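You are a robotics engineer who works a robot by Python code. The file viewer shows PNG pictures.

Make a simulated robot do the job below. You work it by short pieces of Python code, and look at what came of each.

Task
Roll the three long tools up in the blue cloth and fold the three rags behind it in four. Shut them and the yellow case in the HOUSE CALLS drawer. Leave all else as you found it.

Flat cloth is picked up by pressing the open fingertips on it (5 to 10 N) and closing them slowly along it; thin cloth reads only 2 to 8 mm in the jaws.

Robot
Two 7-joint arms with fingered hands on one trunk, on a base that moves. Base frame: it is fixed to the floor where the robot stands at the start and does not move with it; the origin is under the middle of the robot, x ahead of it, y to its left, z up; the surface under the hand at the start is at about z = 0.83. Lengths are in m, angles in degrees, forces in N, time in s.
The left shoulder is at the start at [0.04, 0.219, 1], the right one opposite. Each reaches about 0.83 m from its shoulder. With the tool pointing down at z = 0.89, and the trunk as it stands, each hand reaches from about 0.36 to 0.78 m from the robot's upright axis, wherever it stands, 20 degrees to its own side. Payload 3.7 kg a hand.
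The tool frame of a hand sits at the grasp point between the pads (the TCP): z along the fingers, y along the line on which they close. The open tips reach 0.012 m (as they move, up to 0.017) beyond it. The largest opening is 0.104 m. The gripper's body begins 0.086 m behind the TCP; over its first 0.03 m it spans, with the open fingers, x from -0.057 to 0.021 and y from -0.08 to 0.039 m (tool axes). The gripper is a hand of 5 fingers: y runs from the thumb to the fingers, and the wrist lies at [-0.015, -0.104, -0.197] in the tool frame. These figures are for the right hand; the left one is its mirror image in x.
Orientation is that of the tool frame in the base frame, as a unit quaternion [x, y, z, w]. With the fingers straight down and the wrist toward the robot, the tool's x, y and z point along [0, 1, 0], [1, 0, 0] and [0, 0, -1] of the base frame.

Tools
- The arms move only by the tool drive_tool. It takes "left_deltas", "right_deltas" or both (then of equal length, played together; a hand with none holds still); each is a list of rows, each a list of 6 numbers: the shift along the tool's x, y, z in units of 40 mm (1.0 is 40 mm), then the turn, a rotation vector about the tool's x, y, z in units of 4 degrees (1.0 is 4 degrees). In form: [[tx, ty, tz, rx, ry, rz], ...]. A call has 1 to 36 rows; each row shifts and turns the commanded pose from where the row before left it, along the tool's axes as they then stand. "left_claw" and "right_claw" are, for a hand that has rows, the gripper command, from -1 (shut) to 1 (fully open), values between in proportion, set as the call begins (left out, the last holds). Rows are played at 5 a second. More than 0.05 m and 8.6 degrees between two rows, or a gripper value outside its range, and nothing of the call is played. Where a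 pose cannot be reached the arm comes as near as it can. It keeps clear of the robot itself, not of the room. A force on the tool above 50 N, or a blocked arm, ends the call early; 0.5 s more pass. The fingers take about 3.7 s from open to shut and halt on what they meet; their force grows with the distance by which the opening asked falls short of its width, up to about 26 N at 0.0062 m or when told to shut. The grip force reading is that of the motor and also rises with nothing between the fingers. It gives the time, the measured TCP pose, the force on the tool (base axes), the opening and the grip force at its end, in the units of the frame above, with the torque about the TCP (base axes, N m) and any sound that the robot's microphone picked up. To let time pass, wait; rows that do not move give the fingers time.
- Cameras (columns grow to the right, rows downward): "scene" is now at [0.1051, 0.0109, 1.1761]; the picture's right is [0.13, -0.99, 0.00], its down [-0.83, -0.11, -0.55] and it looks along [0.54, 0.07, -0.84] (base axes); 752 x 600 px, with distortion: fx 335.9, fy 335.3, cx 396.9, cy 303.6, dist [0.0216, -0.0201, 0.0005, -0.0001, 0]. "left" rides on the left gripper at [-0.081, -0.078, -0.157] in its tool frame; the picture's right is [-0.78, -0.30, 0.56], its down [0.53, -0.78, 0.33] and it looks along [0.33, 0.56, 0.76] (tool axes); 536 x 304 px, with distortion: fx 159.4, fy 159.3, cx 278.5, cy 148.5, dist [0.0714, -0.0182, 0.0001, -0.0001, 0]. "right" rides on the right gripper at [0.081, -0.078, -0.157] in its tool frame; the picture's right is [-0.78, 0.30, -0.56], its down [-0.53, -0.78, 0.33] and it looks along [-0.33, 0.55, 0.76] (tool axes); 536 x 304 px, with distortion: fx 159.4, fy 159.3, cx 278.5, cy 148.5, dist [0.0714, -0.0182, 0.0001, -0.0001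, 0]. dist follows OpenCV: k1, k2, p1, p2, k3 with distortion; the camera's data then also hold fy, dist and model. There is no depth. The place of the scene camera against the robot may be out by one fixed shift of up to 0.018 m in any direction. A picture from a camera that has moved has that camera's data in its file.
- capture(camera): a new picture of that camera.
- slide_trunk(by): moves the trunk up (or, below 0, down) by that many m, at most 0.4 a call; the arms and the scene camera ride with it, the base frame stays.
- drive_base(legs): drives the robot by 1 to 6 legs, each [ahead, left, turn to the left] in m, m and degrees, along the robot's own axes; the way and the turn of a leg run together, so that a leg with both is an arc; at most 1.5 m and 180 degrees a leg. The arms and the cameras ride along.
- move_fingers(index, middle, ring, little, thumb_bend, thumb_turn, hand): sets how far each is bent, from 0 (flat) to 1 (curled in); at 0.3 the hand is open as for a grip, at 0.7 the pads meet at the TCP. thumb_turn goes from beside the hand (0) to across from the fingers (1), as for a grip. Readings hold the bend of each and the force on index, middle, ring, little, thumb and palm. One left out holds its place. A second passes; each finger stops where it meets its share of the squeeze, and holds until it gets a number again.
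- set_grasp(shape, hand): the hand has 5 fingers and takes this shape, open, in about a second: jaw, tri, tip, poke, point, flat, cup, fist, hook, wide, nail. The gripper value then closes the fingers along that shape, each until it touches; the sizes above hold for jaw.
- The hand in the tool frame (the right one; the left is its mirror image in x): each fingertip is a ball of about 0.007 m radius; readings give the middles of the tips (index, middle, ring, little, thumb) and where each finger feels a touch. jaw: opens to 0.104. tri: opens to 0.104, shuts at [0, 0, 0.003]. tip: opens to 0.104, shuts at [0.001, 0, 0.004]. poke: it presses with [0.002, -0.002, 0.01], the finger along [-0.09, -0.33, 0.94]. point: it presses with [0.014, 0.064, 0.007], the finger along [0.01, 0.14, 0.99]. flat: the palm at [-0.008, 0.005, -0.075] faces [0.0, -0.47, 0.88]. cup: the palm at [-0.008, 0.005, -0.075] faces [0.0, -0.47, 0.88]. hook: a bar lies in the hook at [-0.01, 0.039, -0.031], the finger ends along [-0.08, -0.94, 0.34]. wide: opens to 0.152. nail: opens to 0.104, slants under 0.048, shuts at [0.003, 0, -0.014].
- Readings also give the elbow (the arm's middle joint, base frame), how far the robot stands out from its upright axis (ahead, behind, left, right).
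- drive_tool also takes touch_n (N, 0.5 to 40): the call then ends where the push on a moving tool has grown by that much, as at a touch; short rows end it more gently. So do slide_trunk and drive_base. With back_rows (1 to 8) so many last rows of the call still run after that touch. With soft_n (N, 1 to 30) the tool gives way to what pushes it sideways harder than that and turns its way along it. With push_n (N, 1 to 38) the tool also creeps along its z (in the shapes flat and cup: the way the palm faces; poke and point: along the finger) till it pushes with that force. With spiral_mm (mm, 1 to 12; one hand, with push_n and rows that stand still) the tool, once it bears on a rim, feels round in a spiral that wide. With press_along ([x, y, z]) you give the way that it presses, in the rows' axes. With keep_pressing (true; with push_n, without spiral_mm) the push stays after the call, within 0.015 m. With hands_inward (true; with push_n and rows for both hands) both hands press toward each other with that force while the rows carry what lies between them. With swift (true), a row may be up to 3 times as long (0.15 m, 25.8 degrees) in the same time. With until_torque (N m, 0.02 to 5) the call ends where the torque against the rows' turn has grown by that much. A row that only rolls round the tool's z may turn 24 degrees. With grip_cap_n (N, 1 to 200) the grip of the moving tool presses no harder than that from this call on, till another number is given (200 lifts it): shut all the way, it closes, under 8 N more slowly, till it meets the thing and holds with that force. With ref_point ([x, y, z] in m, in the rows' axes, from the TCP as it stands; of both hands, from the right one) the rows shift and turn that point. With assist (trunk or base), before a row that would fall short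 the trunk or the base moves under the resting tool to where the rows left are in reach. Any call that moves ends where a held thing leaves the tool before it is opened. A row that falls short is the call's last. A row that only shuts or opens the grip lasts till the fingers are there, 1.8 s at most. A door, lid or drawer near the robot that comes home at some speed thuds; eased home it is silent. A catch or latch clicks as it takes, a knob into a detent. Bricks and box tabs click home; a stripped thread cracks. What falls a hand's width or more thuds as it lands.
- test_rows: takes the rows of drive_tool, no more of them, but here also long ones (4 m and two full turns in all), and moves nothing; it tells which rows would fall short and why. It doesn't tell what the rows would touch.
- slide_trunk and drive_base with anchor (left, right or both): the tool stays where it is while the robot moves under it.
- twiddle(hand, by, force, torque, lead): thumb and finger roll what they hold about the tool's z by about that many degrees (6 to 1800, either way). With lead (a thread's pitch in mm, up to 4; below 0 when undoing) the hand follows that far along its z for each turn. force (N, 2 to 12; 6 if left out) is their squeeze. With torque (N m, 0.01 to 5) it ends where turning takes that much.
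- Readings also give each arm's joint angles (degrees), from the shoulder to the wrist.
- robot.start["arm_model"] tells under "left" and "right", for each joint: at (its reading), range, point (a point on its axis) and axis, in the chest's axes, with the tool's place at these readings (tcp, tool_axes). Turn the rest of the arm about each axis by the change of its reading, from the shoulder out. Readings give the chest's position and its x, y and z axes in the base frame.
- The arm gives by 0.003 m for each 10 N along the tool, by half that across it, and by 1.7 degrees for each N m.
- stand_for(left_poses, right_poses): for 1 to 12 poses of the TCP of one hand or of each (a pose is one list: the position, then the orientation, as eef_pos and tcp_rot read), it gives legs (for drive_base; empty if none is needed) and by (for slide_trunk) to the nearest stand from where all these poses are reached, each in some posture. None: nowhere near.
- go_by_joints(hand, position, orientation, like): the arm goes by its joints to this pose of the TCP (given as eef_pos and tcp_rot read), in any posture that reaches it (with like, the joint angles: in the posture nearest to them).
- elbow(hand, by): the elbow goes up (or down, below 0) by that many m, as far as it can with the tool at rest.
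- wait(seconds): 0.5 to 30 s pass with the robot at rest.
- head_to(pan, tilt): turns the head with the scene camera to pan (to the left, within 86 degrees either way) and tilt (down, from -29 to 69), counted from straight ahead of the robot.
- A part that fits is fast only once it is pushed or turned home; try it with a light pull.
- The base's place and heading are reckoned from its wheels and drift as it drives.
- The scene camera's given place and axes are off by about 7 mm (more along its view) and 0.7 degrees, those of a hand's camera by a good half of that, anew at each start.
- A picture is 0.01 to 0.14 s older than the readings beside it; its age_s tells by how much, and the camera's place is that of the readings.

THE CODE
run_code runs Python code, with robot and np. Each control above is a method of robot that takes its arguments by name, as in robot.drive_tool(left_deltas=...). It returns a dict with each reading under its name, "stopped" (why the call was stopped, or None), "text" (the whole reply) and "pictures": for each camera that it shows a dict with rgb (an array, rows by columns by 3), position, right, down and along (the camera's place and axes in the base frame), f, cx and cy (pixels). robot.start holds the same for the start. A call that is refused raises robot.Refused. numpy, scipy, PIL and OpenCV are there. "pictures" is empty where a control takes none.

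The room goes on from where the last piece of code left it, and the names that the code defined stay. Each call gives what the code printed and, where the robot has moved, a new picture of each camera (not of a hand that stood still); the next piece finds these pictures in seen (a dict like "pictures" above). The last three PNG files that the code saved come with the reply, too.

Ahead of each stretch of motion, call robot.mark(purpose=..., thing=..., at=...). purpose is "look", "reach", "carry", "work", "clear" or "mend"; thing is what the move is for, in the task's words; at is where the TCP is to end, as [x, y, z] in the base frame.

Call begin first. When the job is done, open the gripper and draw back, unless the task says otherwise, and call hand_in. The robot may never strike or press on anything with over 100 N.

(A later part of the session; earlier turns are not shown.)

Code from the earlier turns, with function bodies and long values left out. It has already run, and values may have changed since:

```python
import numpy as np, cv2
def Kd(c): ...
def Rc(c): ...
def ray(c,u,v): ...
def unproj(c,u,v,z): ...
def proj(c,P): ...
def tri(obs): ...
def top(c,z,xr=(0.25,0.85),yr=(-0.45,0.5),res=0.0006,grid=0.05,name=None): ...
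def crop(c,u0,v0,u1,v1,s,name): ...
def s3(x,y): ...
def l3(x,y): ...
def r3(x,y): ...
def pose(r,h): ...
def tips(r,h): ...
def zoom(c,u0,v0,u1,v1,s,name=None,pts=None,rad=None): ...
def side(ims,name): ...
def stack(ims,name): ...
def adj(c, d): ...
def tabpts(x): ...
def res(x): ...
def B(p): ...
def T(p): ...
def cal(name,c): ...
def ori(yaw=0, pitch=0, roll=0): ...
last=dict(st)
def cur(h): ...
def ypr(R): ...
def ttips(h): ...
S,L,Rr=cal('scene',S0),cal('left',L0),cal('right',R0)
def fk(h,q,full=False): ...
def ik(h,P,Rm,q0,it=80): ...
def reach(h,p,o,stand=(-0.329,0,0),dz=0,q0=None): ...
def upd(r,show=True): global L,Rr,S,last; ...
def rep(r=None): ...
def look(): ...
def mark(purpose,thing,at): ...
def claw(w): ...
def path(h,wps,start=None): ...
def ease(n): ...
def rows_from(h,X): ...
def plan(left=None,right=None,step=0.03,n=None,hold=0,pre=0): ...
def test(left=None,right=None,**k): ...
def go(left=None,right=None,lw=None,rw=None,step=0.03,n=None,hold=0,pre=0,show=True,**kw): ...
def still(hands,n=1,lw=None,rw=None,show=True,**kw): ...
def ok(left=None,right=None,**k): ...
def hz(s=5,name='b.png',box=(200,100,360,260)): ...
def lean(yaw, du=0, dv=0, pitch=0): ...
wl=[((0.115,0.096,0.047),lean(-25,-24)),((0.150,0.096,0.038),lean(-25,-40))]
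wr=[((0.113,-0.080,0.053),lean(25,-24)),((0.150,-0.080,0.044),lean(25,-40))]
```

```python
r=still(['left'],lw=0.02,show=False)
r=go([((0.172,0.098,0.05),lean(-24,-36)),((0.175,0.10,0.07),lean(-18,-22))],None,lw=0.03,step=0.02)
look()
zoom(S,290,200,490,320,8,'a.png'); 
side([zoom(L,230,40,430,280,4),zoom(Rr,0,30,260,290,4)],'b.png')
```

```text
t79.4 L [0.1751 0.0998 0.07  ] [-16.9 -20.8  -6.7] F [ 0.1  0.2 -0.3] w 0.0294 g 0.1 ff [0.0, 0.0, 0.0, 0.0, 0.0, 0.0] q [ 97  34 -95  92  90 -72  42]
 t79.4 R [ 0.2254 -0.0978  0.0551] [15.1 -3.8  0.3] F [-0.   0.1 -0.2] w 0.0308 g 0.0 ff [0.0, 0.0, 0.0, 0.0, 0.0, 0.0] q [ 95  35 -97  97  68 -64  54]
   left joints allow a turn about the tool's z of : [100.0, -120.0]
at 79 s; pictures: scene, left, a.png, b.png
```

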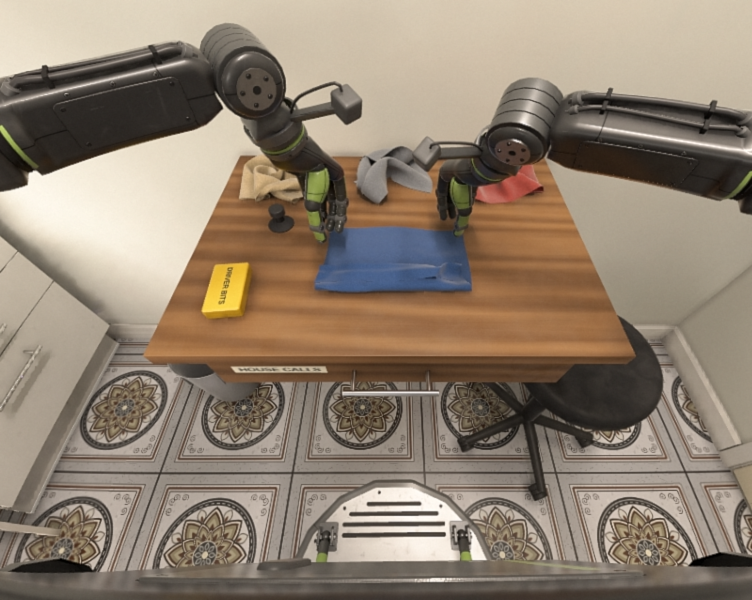

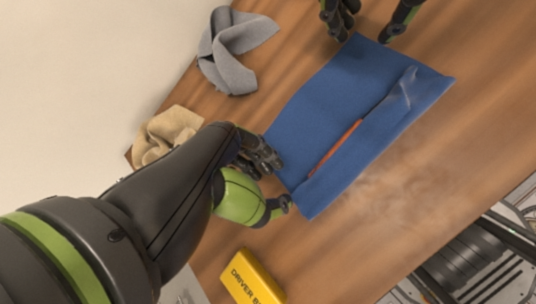

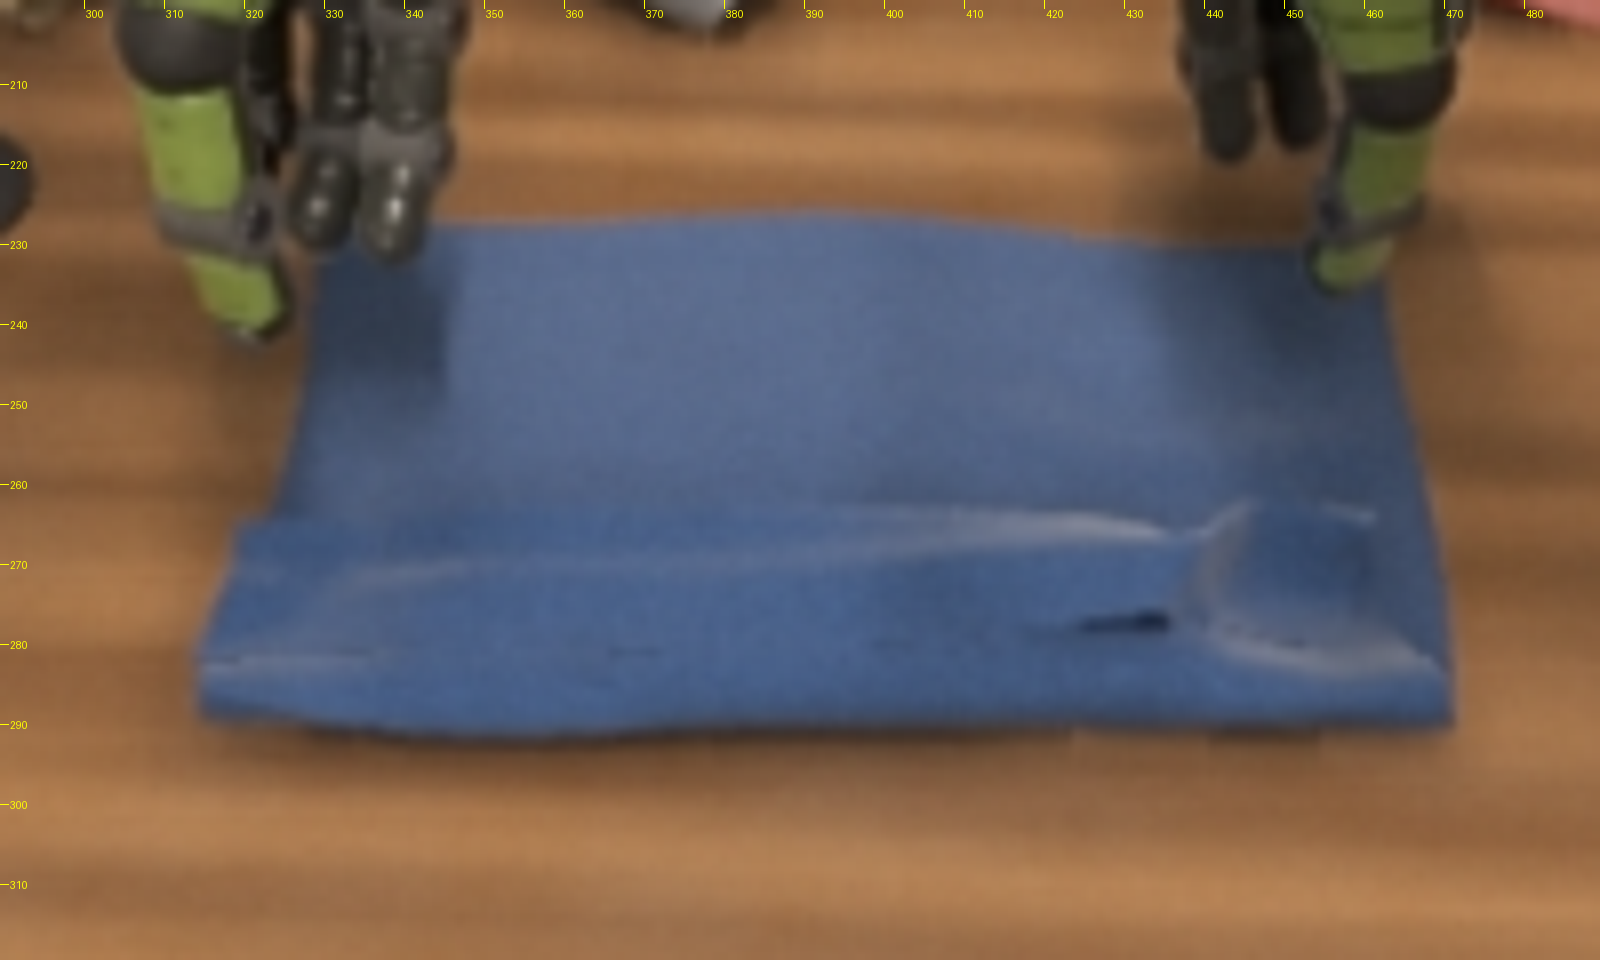

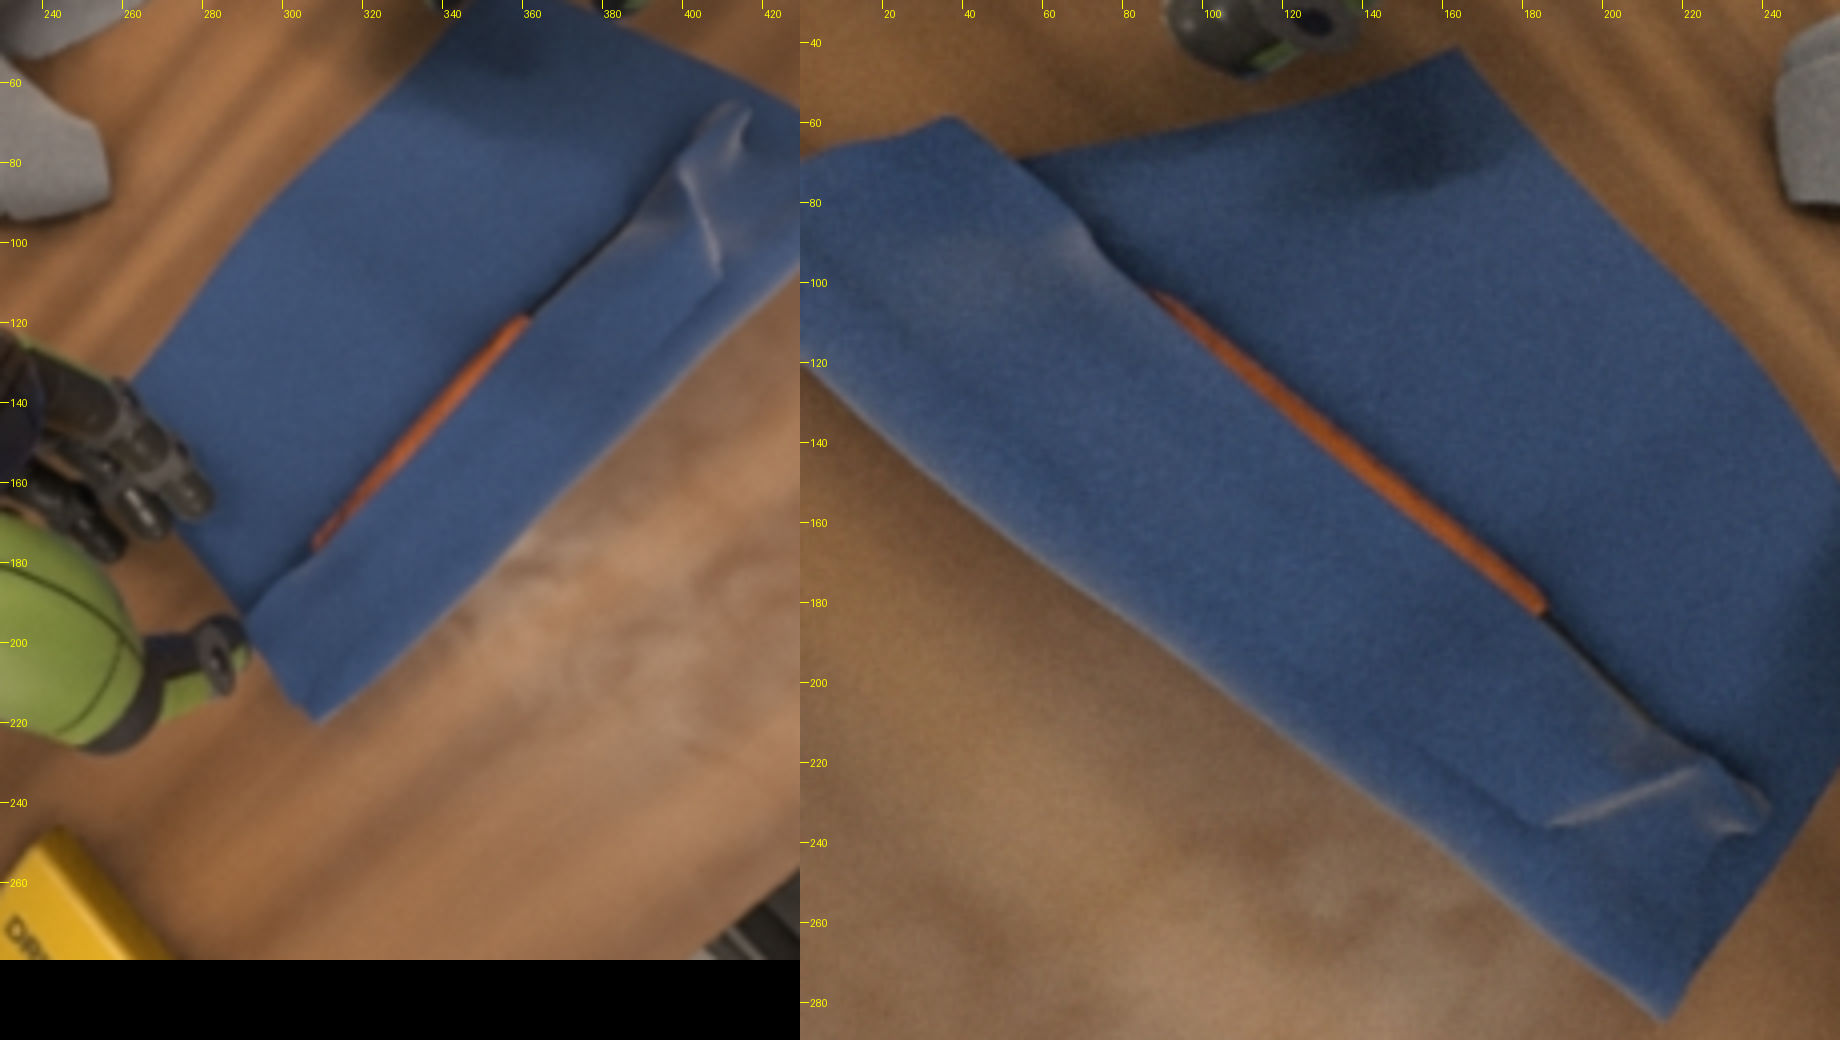

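```python
S_e,L_e,R_e=S,L,Rr
print('apex left end',tri([(S,319.3,264.5),(L,290.5,194),(Rr,37,58)]))
print('crease left end',tri([(S,314.3,287.5),(L,309,220)]))
print('tip edge kink',tri([(S,436,278),(L,409,108),(Rr,186,236)]))
print('kink top',tri([(S,445,263),(L,399,81),(Rr,225,221)]))
print('apex right end',tri([(S,461,264),(L,416.5,67),(Rr,240,237)]))
print('crease right end',tri([(S,471,289),(L,455,79),(Rr,216,285)]))
print('orange',tri([(L,360,119),(Rr,185,181)]),tri([(L,308,176),(Rr,87,102)]))
for hh in (0.018,0.022,0.026): print(hh,'edge mid',unproj(S,390,280,hh),'apex mid',unproj(S,390,262.5,hh),'R apex',unproj(Rr,135,146,hh),'R edge',unproj(Rr,170,224,hh), 'S edge',unproj(S,425,278.5,hh))
def enh(c,box,s,lo=None,hi=None):
    c2=dict(c); g=cv2.GaussianBlur(c['rgb'],(0,0),0.7).astype(float); sub=g[box[1]:box[3],box[0]:box[2],2]
    lo=np.percentile(sub,8) if lo is None else lo; hi=np.percentile(sub,99.5) if hi is None else hi
    c2['rgb']=np.repeat(np.clip((g[...,2:3]-lo)/(hi-lo)*255,0,255),3,2).astype(np.uint8); return zoom(c2,*box,s)
enh(S,(300,245,480,300),10,90,165).save('a.png')
side([enh(L,(280,50,465,230),5,80,150),enh(Rr,(0,50,260,295),4,65,125)],'b.png')
```

```text
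apex left end (array([0.1582, 0.1189, 0.0194]), [0.0025, 0.0038, 0.0048])
crease left end (array([0.1147, 0.1242, 0.0097]), [0.0003, 0.0003])
tip edge kink (array([ 0.1278, -0.069 ,  0.0165]), [0.0022, 0.002, 0.0015])
kink top (array([ 0.158 , -0.0878,  0.0194]), [0.0005, 0.0018, 0.0014])
apex right end (array([ 0.1558, -0.1131,  0.0179]), [0.002, 0.0038, 0.0019])
crease right end (array([ 0.1136, -0.1268,  0.0055]), [0.0014, 0.0018, 0.0004])
orange (array([ 0.1613, -0.0273,  0.013 ]), [0.0024, 0.0024]) (array([0.1587, 0.0778, 0.0189]), [0.0024, 0.0024])
0.018 edge mid [0.1233 0.0031 0.018 ] apex mid [0.1609 0.0031 0.018 ] R apex [0.1586 0.0266 0.018 ] R edge [ 0.1288 -0.0489  0.018 ] S edge [ 0.1264 -0.0531  0.018 ]
0.022 edge mid [0.12  0.003 0.022] apex mid [0.1572 0.0031 0.022 ] R apex [0.1582 0.0253 0.022 ] R edge [ 0.129  -0.0487  0.022 ] S edge [ 0.1231 -0.0526  0.022 ]
0.026 edge mid [0.1167 0.003  0.026 ] apex mid [0.1536 0.0031 0.026 ] R apex [0.1578 0.024  0.026 ] R edge [ 0.1292 -0.0484  0.026 ] S edge [ 0.1198 -0.0521  0.026 ]
at 79 s; pictures: a.png, b.png
```

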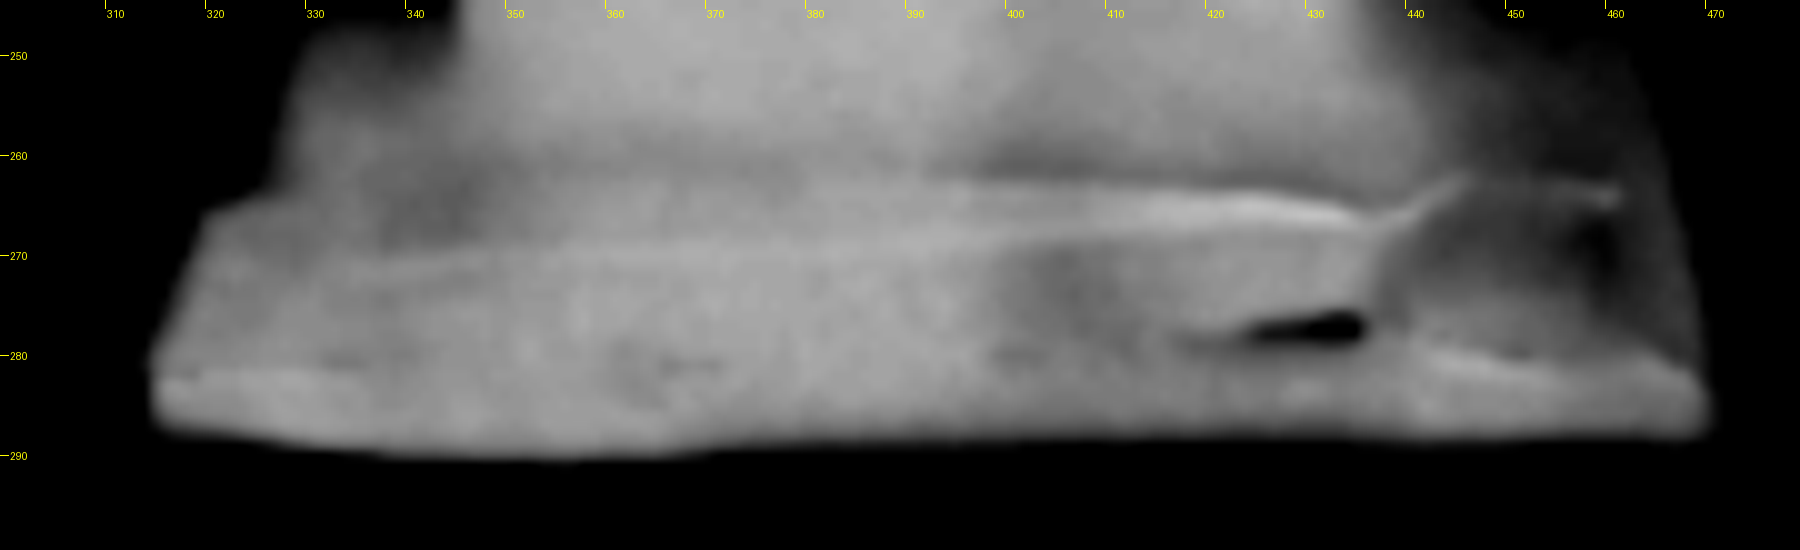

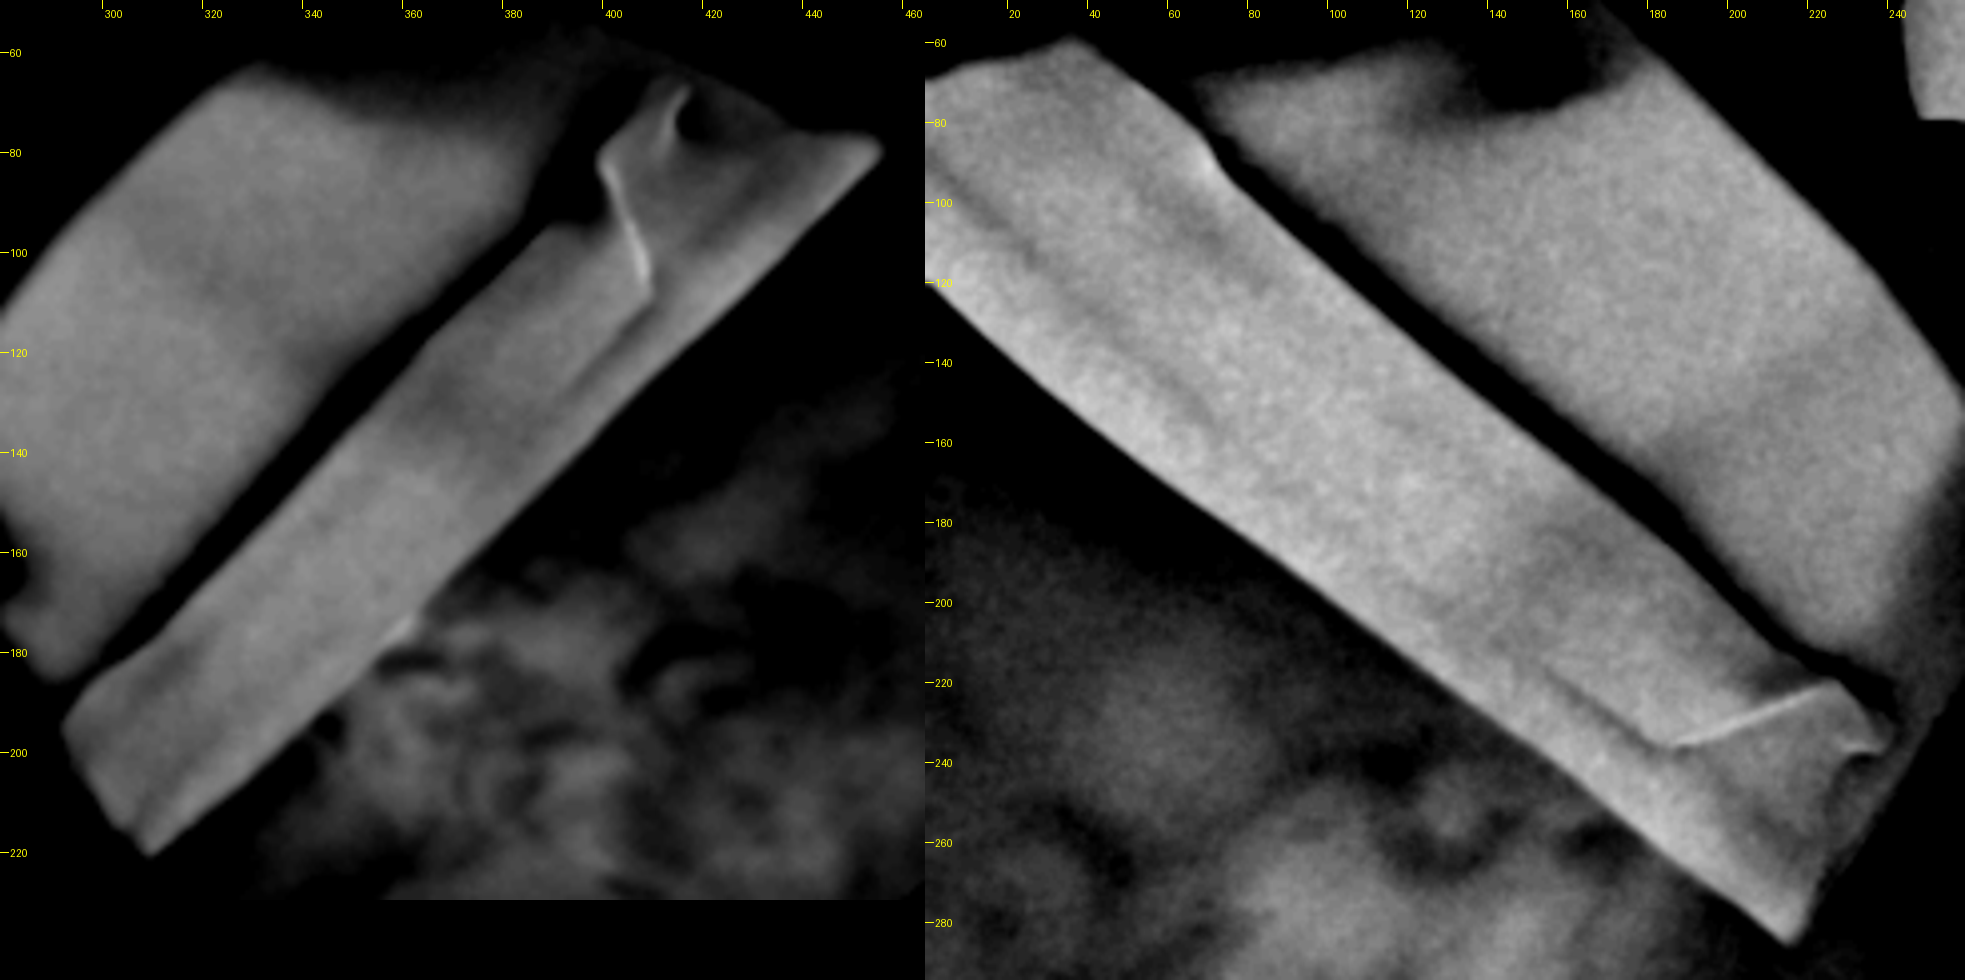

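```python
mark('mend','doubled-back edge of the blue cloth',(0.122,0.068,0.028))
wl=[((0.135,0.074,0.055),(-28,-5,0)),((0.122,0.068,0.036),(-30,-2,0))]
wr=[((0.14,-0.068,0.06),(28,-2,0)),((0.122,-0.062,0.041),(30,-2,0))]
if ok(wl,wr):
    r=go(wl,wr,lw=0.04,rw=0.04,show=False)
    r=still(['left','right'],n=5,push_n=2)
    look()
    print(ttips('left'),ttips('right'),sep='\n')
    hz(box=(200,40,400,260),s=4)
```

```text
t82.4 L [0.1213 0.0687 0.0323] [-30.   -2.3   0.1] F [0.3 0.2 0. ] w 0.0389 g 0.1 ff [0.0, 0.0, 0.0, 0.1, 0.0, 0.0] q [  95   40 -100  119   60  -61   58]
 t82.4 R [ 0.1216 -0.062   0.0363] [29.7 -2.1 -0.4] F [0.2 0.  0.2] w 0.0378 g 0.0 ff [0.0, 0.1, 0.1, 0.0, 0.1, 0.0] q [ 94  39 -99 119  60 -62  58]
   left_mean force : [0.18, 0.22, 0.0]
   right_mean force : [0.2, 0.01, 0.02]
   left joints allow a turn about the tool's z of : [200.0, -130.0]
   right joints allow a turn about the tool's z of : [130.0, -200.0]
[[0.1411 0.0501 0.0267]
 [0.1498 0.0645 0.0274]
 [0.1587 0.0791 0.0302]
 [0.1691 0.09   0.0435]
 [0.0962 0.0827 0.0294]]
[[ 0.1426 -0.044   0.0314]
 [ 0.1505 -0.0583  0.0315]
 [ 0.1585 -0.0734  0.0354]
 [ 0.1683 -0.0849  0.0471]
 [ 0.0969 -0.0764  0.0356]]
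at 82 s; pictures: scene, right, left, b.png
```

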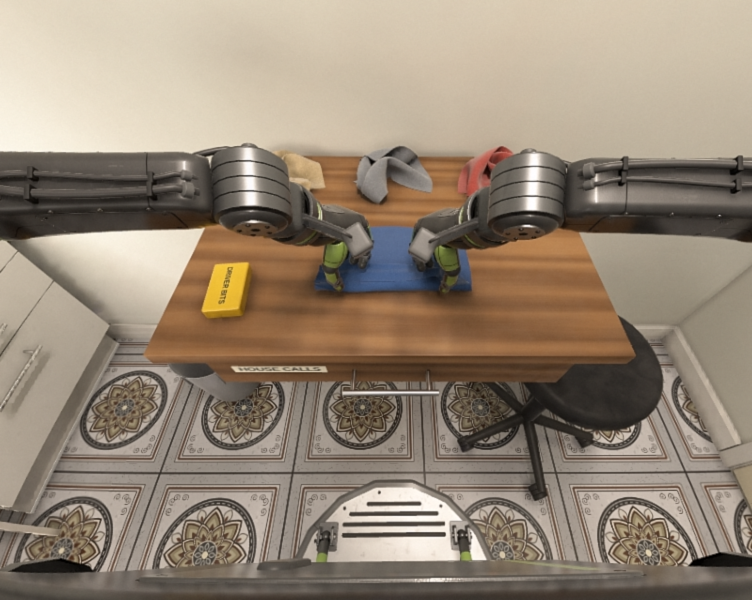

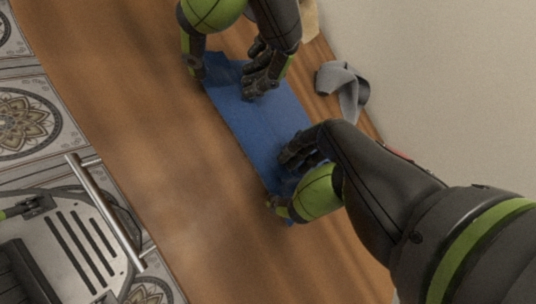

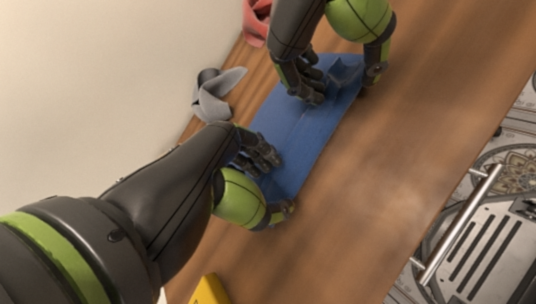

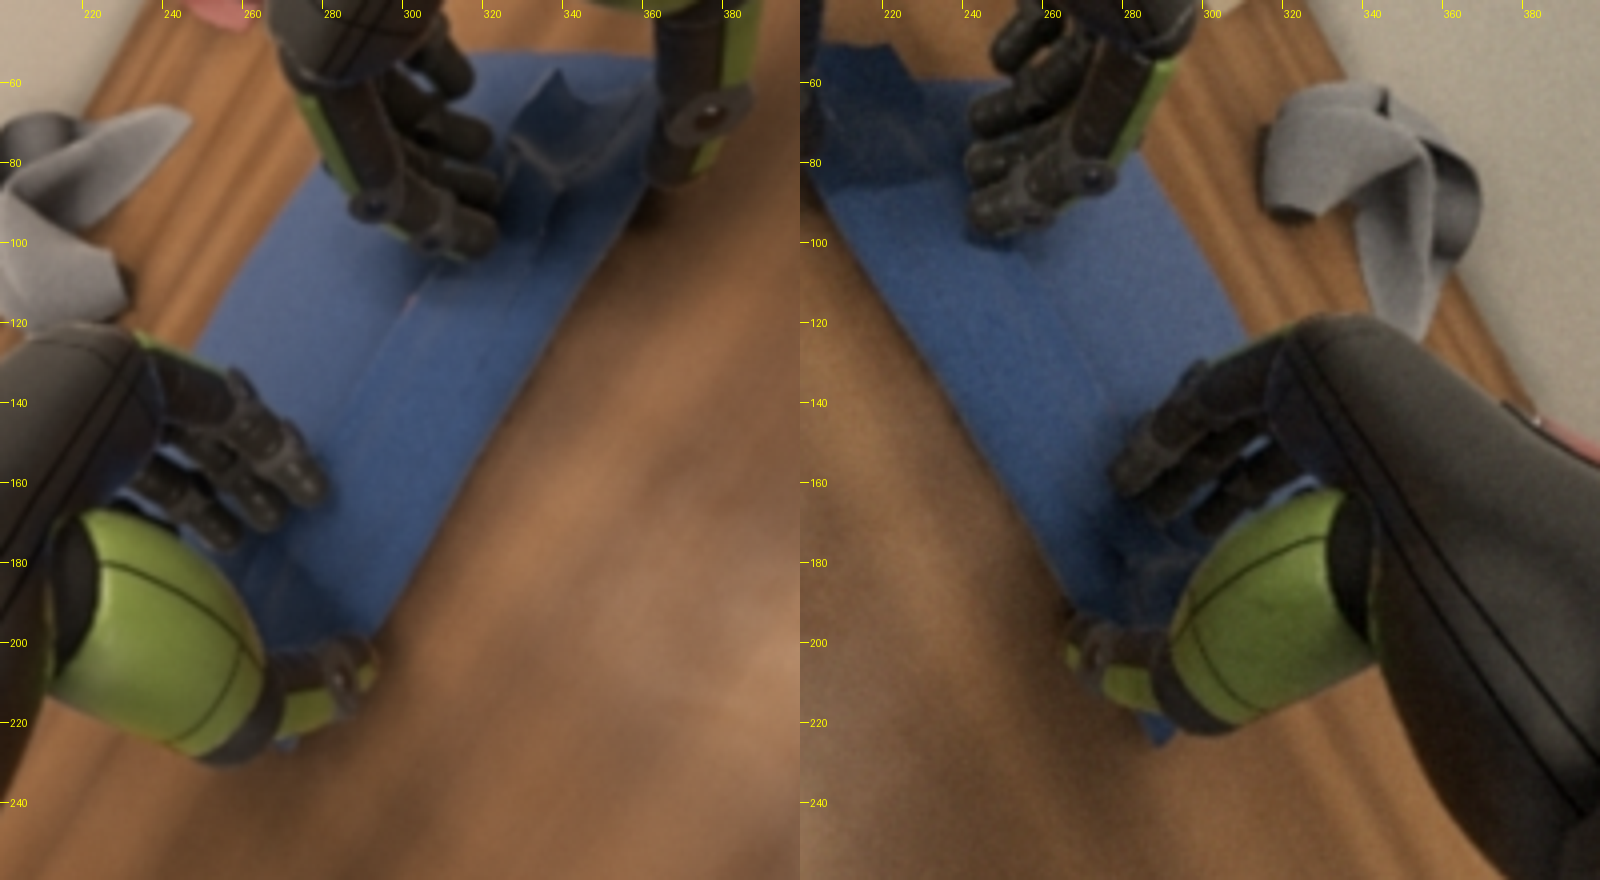

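```python
r=still(['left','right'],n=7,push_n=2)
print(ttips('left')[:2],ttips('right')[:2],sep='\n')
if min(last['left_wrist_force'][2],last['right_wrist_force'][2])>0.9:
    pl,pr=cur('left')[0],cur('right')[0]
    r=go([(pl+[-0.03,0,0],None)],[(pr+[-0.03,0,0],None)],step=0.005,push_n=2)
look()
zoom(S,290,220,490,340,8,'a.png'); hz(box=(200,40,400,260),s=4)
```

```text
t84.3 L [0.1209 0.069  0.0264] [-30.   -2.3   0.1] F [-0.1  0.4  0.1] w 0.0389 g 0.1 ff [0.0, 0.0, 0.0, 0.0, 0.1, 0.0] q [  94   40 -100  119   59  -60   59]
 t84.3 R [ 0.1214 -0.0618  0.0323] [29.7 -2.  -0.3] F [0.6 0.2 1.5] w 0.0381 g 0.1 ff [1.5, 0.0, 0.1, 0.0, 0.0, 0.0] q [ 93  39 -99 119  59 -62  59]
   left_mean force : [0.09, 0.33, 0.04]
   right_mean force : [0.35, -0.07, 0.57]
   right_touch : [[0.0109, 0.0288, 0.0111], None, None, None, None]
   left joints allow a turn about the tool's z of : [200.0, -130.0]
   right joints allow a turn about the tool's z of : [130.0, -200.0]
[[0.1406 0.0504 0.0208]
 [0.1493 0.0648 0.0215]]
[[ 0.1424 -0.0438  0.0274]
 [ 0.1503 -0.0582  0.0275]]
at 84 s; pictures: scene, right, left, a.png, b.png
```

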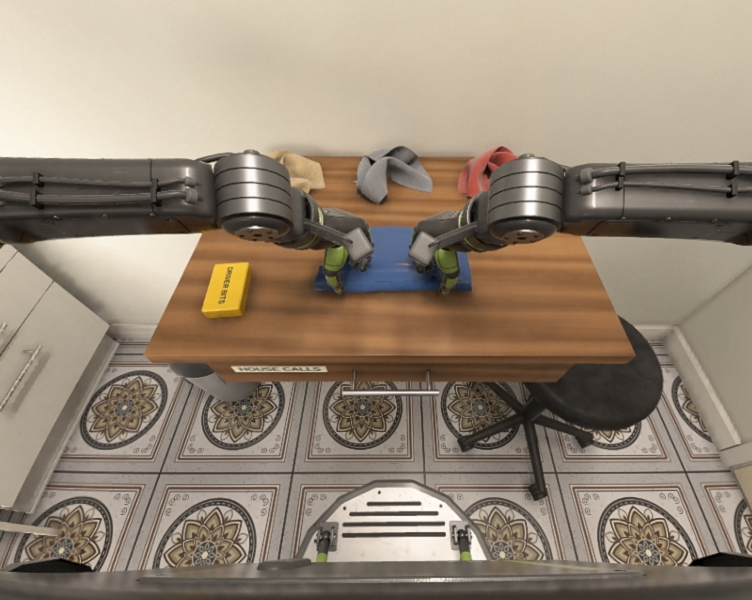

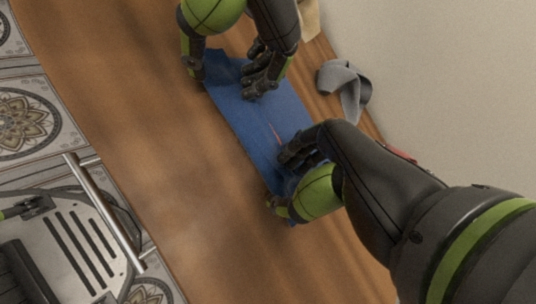

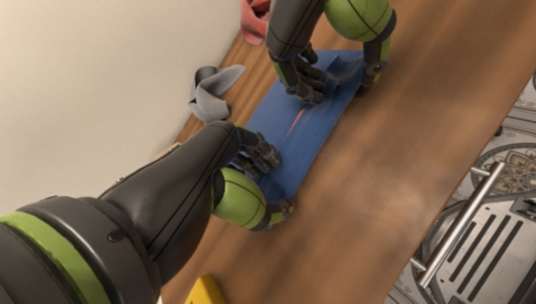

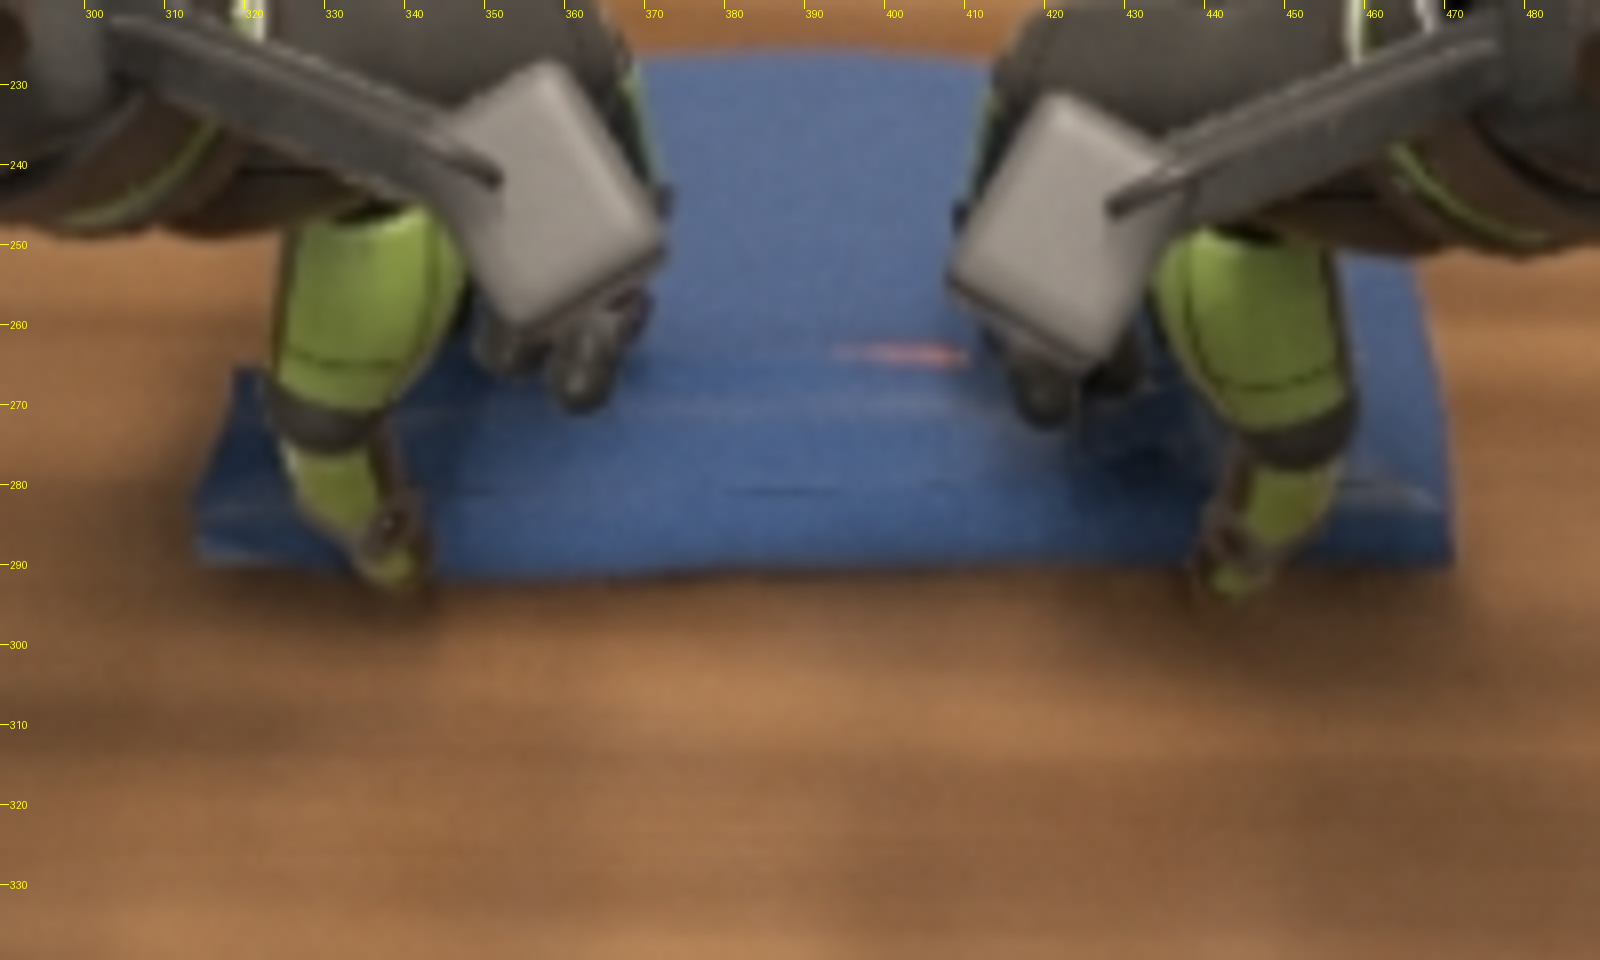

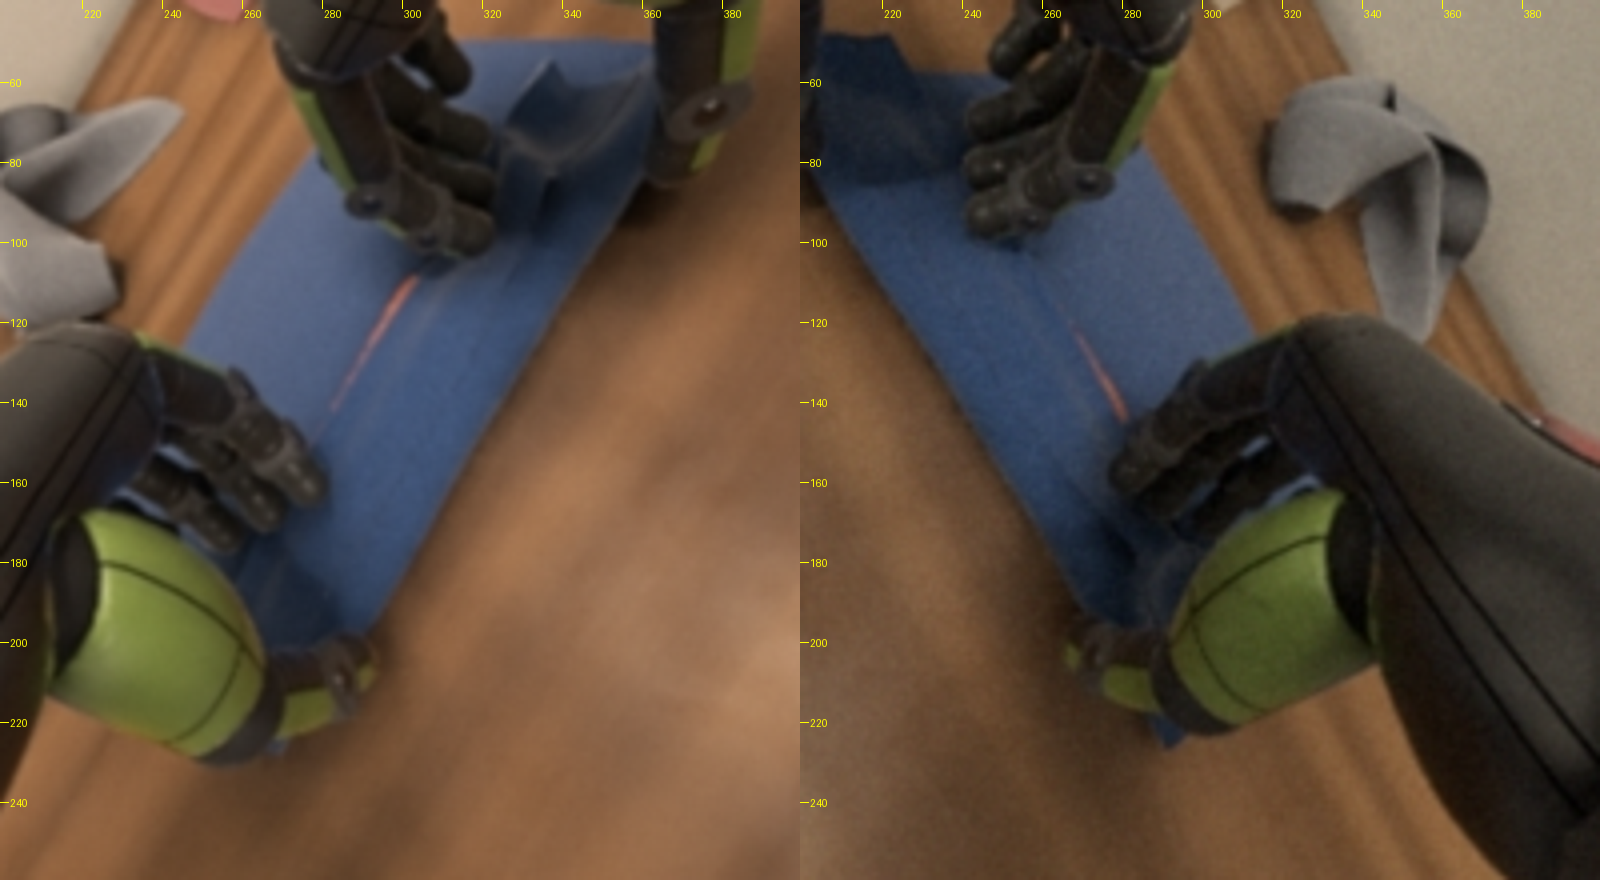

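```python
pl,pr=cur('left')[0],cur('right')[0]
r=go([(pl+[-0.035,0,0],None)],[(pr+[-0.035,0,0],None)],step=0.005,push_n=2,pre=3)
print(ttips('left')[:2],ttips('right')[:2],sep='\n')
look()
zoom(S,290,220,490,340,8,'a.png'); hz(box=(200,40,400,260),s=4)
```

```text
t89.2 L [0.0856 0.0693 0.0177] [-30.   -2.2   0. ] F [0.3 0.1 0.2] w 0.0394 g 0.2 ff [0.0, 0.0, 0.0, 0.0, 0.0, 0.0] q [  92   42 -101  126   54  -64   65]
 t89.2 R [ 0.0862 -0.062   0.0294] [29.7 -2.  -0.4] F [0.6 0.1 1. ] w 0.0394 g 0.1 ff [0.2, 0.0, 0.0, 0.0, 0.0, 0.0] q [ 92  41 -99 126  56 -66  64]
   right_touch : [[0.0099, 0.0282, 0.0124], None, None, None, None]
   left joints allow a turn about the tool's z of : [220.0, -150.0]
   right joints allow a turn about the tool's z of : [120.0, -220.0]
[[0.1053 0.0507 0.0121]
 [0.114  0.0651 0.0128]]
[[ 0.1072 -0.044   0.0246]
 [ 0.1151 -0.0584  0.0247]]
at 89 s; pictures: scene, right, left, a.png, b.png
```

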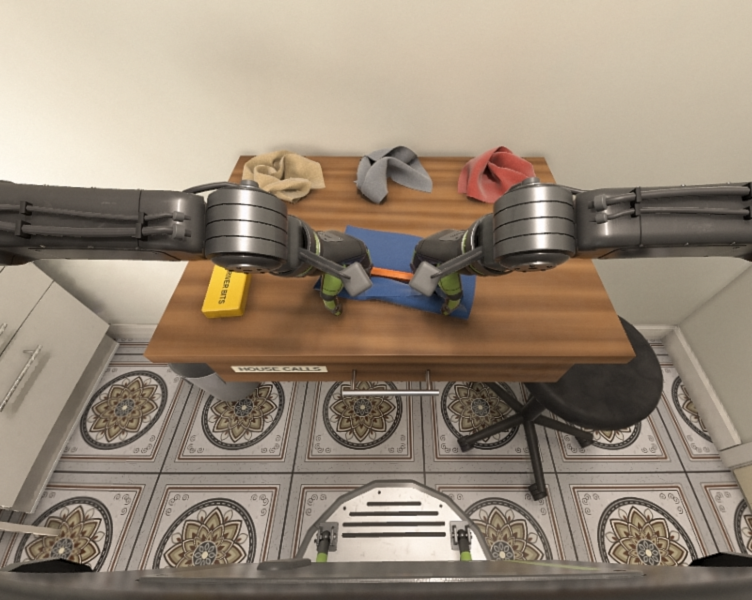

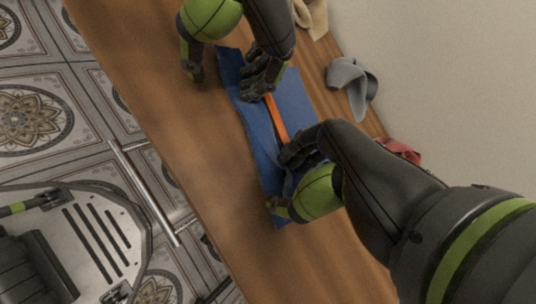

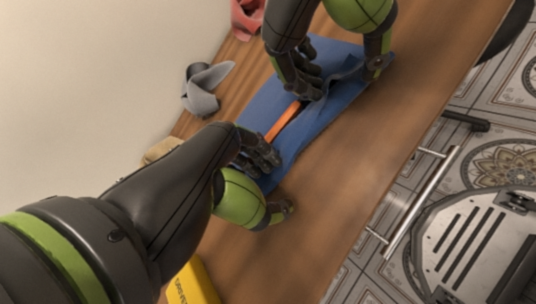

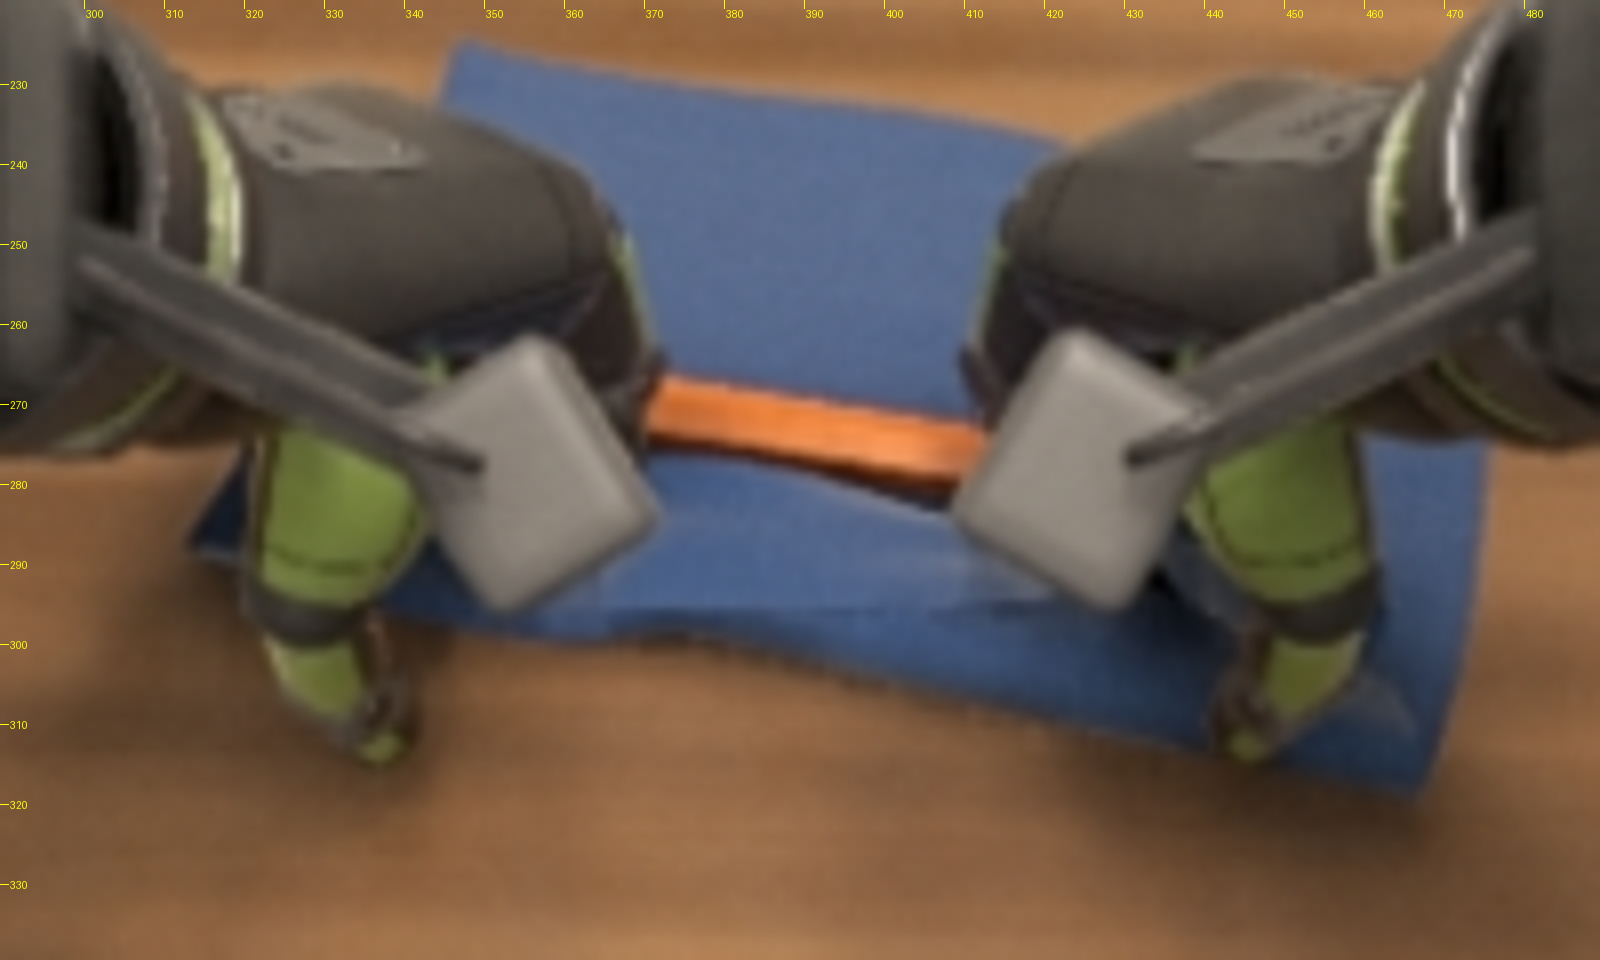

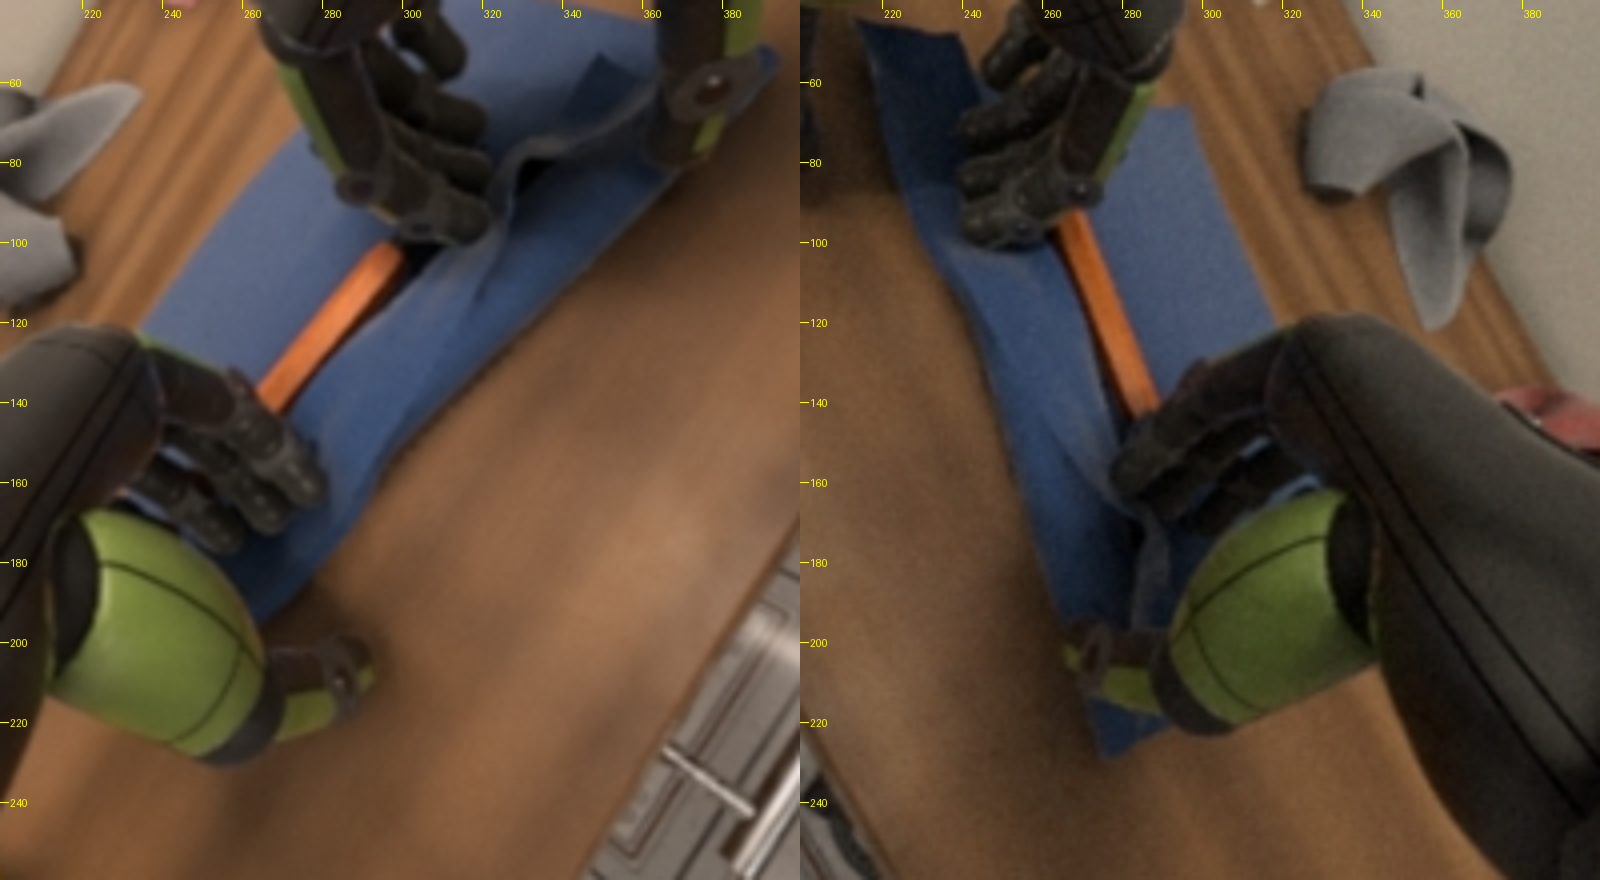

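```python
def gam(c,g=0.6):
    c2=dict(c); c2['rgb']=(255*(cv2.GaussianBlur(c['rgb'],(0,0),0.6)/255.)**g).astype(np.uint8); return c2
zoom(gam(L),270,30,410,160,9,'a.png',pts=ttips('right'),rad=.007)
zoom(gam(Rr),220,100,330,240,9,'b.png',pts=ttips('right'),rad=.007)
top(S,0.012,xr=(-0.02,0.32),yr=(-0.2,0.2),res=0.0003,grid=0.02,name='c.png')
print(ttips('right'))
```

```text
[[ 0.1072 -0.044   0.0246]
 [ 0.1151 -0.0584  0.0247]
 [ 0.123  -0.0734  0.0286]
 [ 0.1328 -0.0849  0.0403]
 [ 0.0614 -0.0765  0.0286]]
at 89 s; pictures: a.png, b.png, c.png
```

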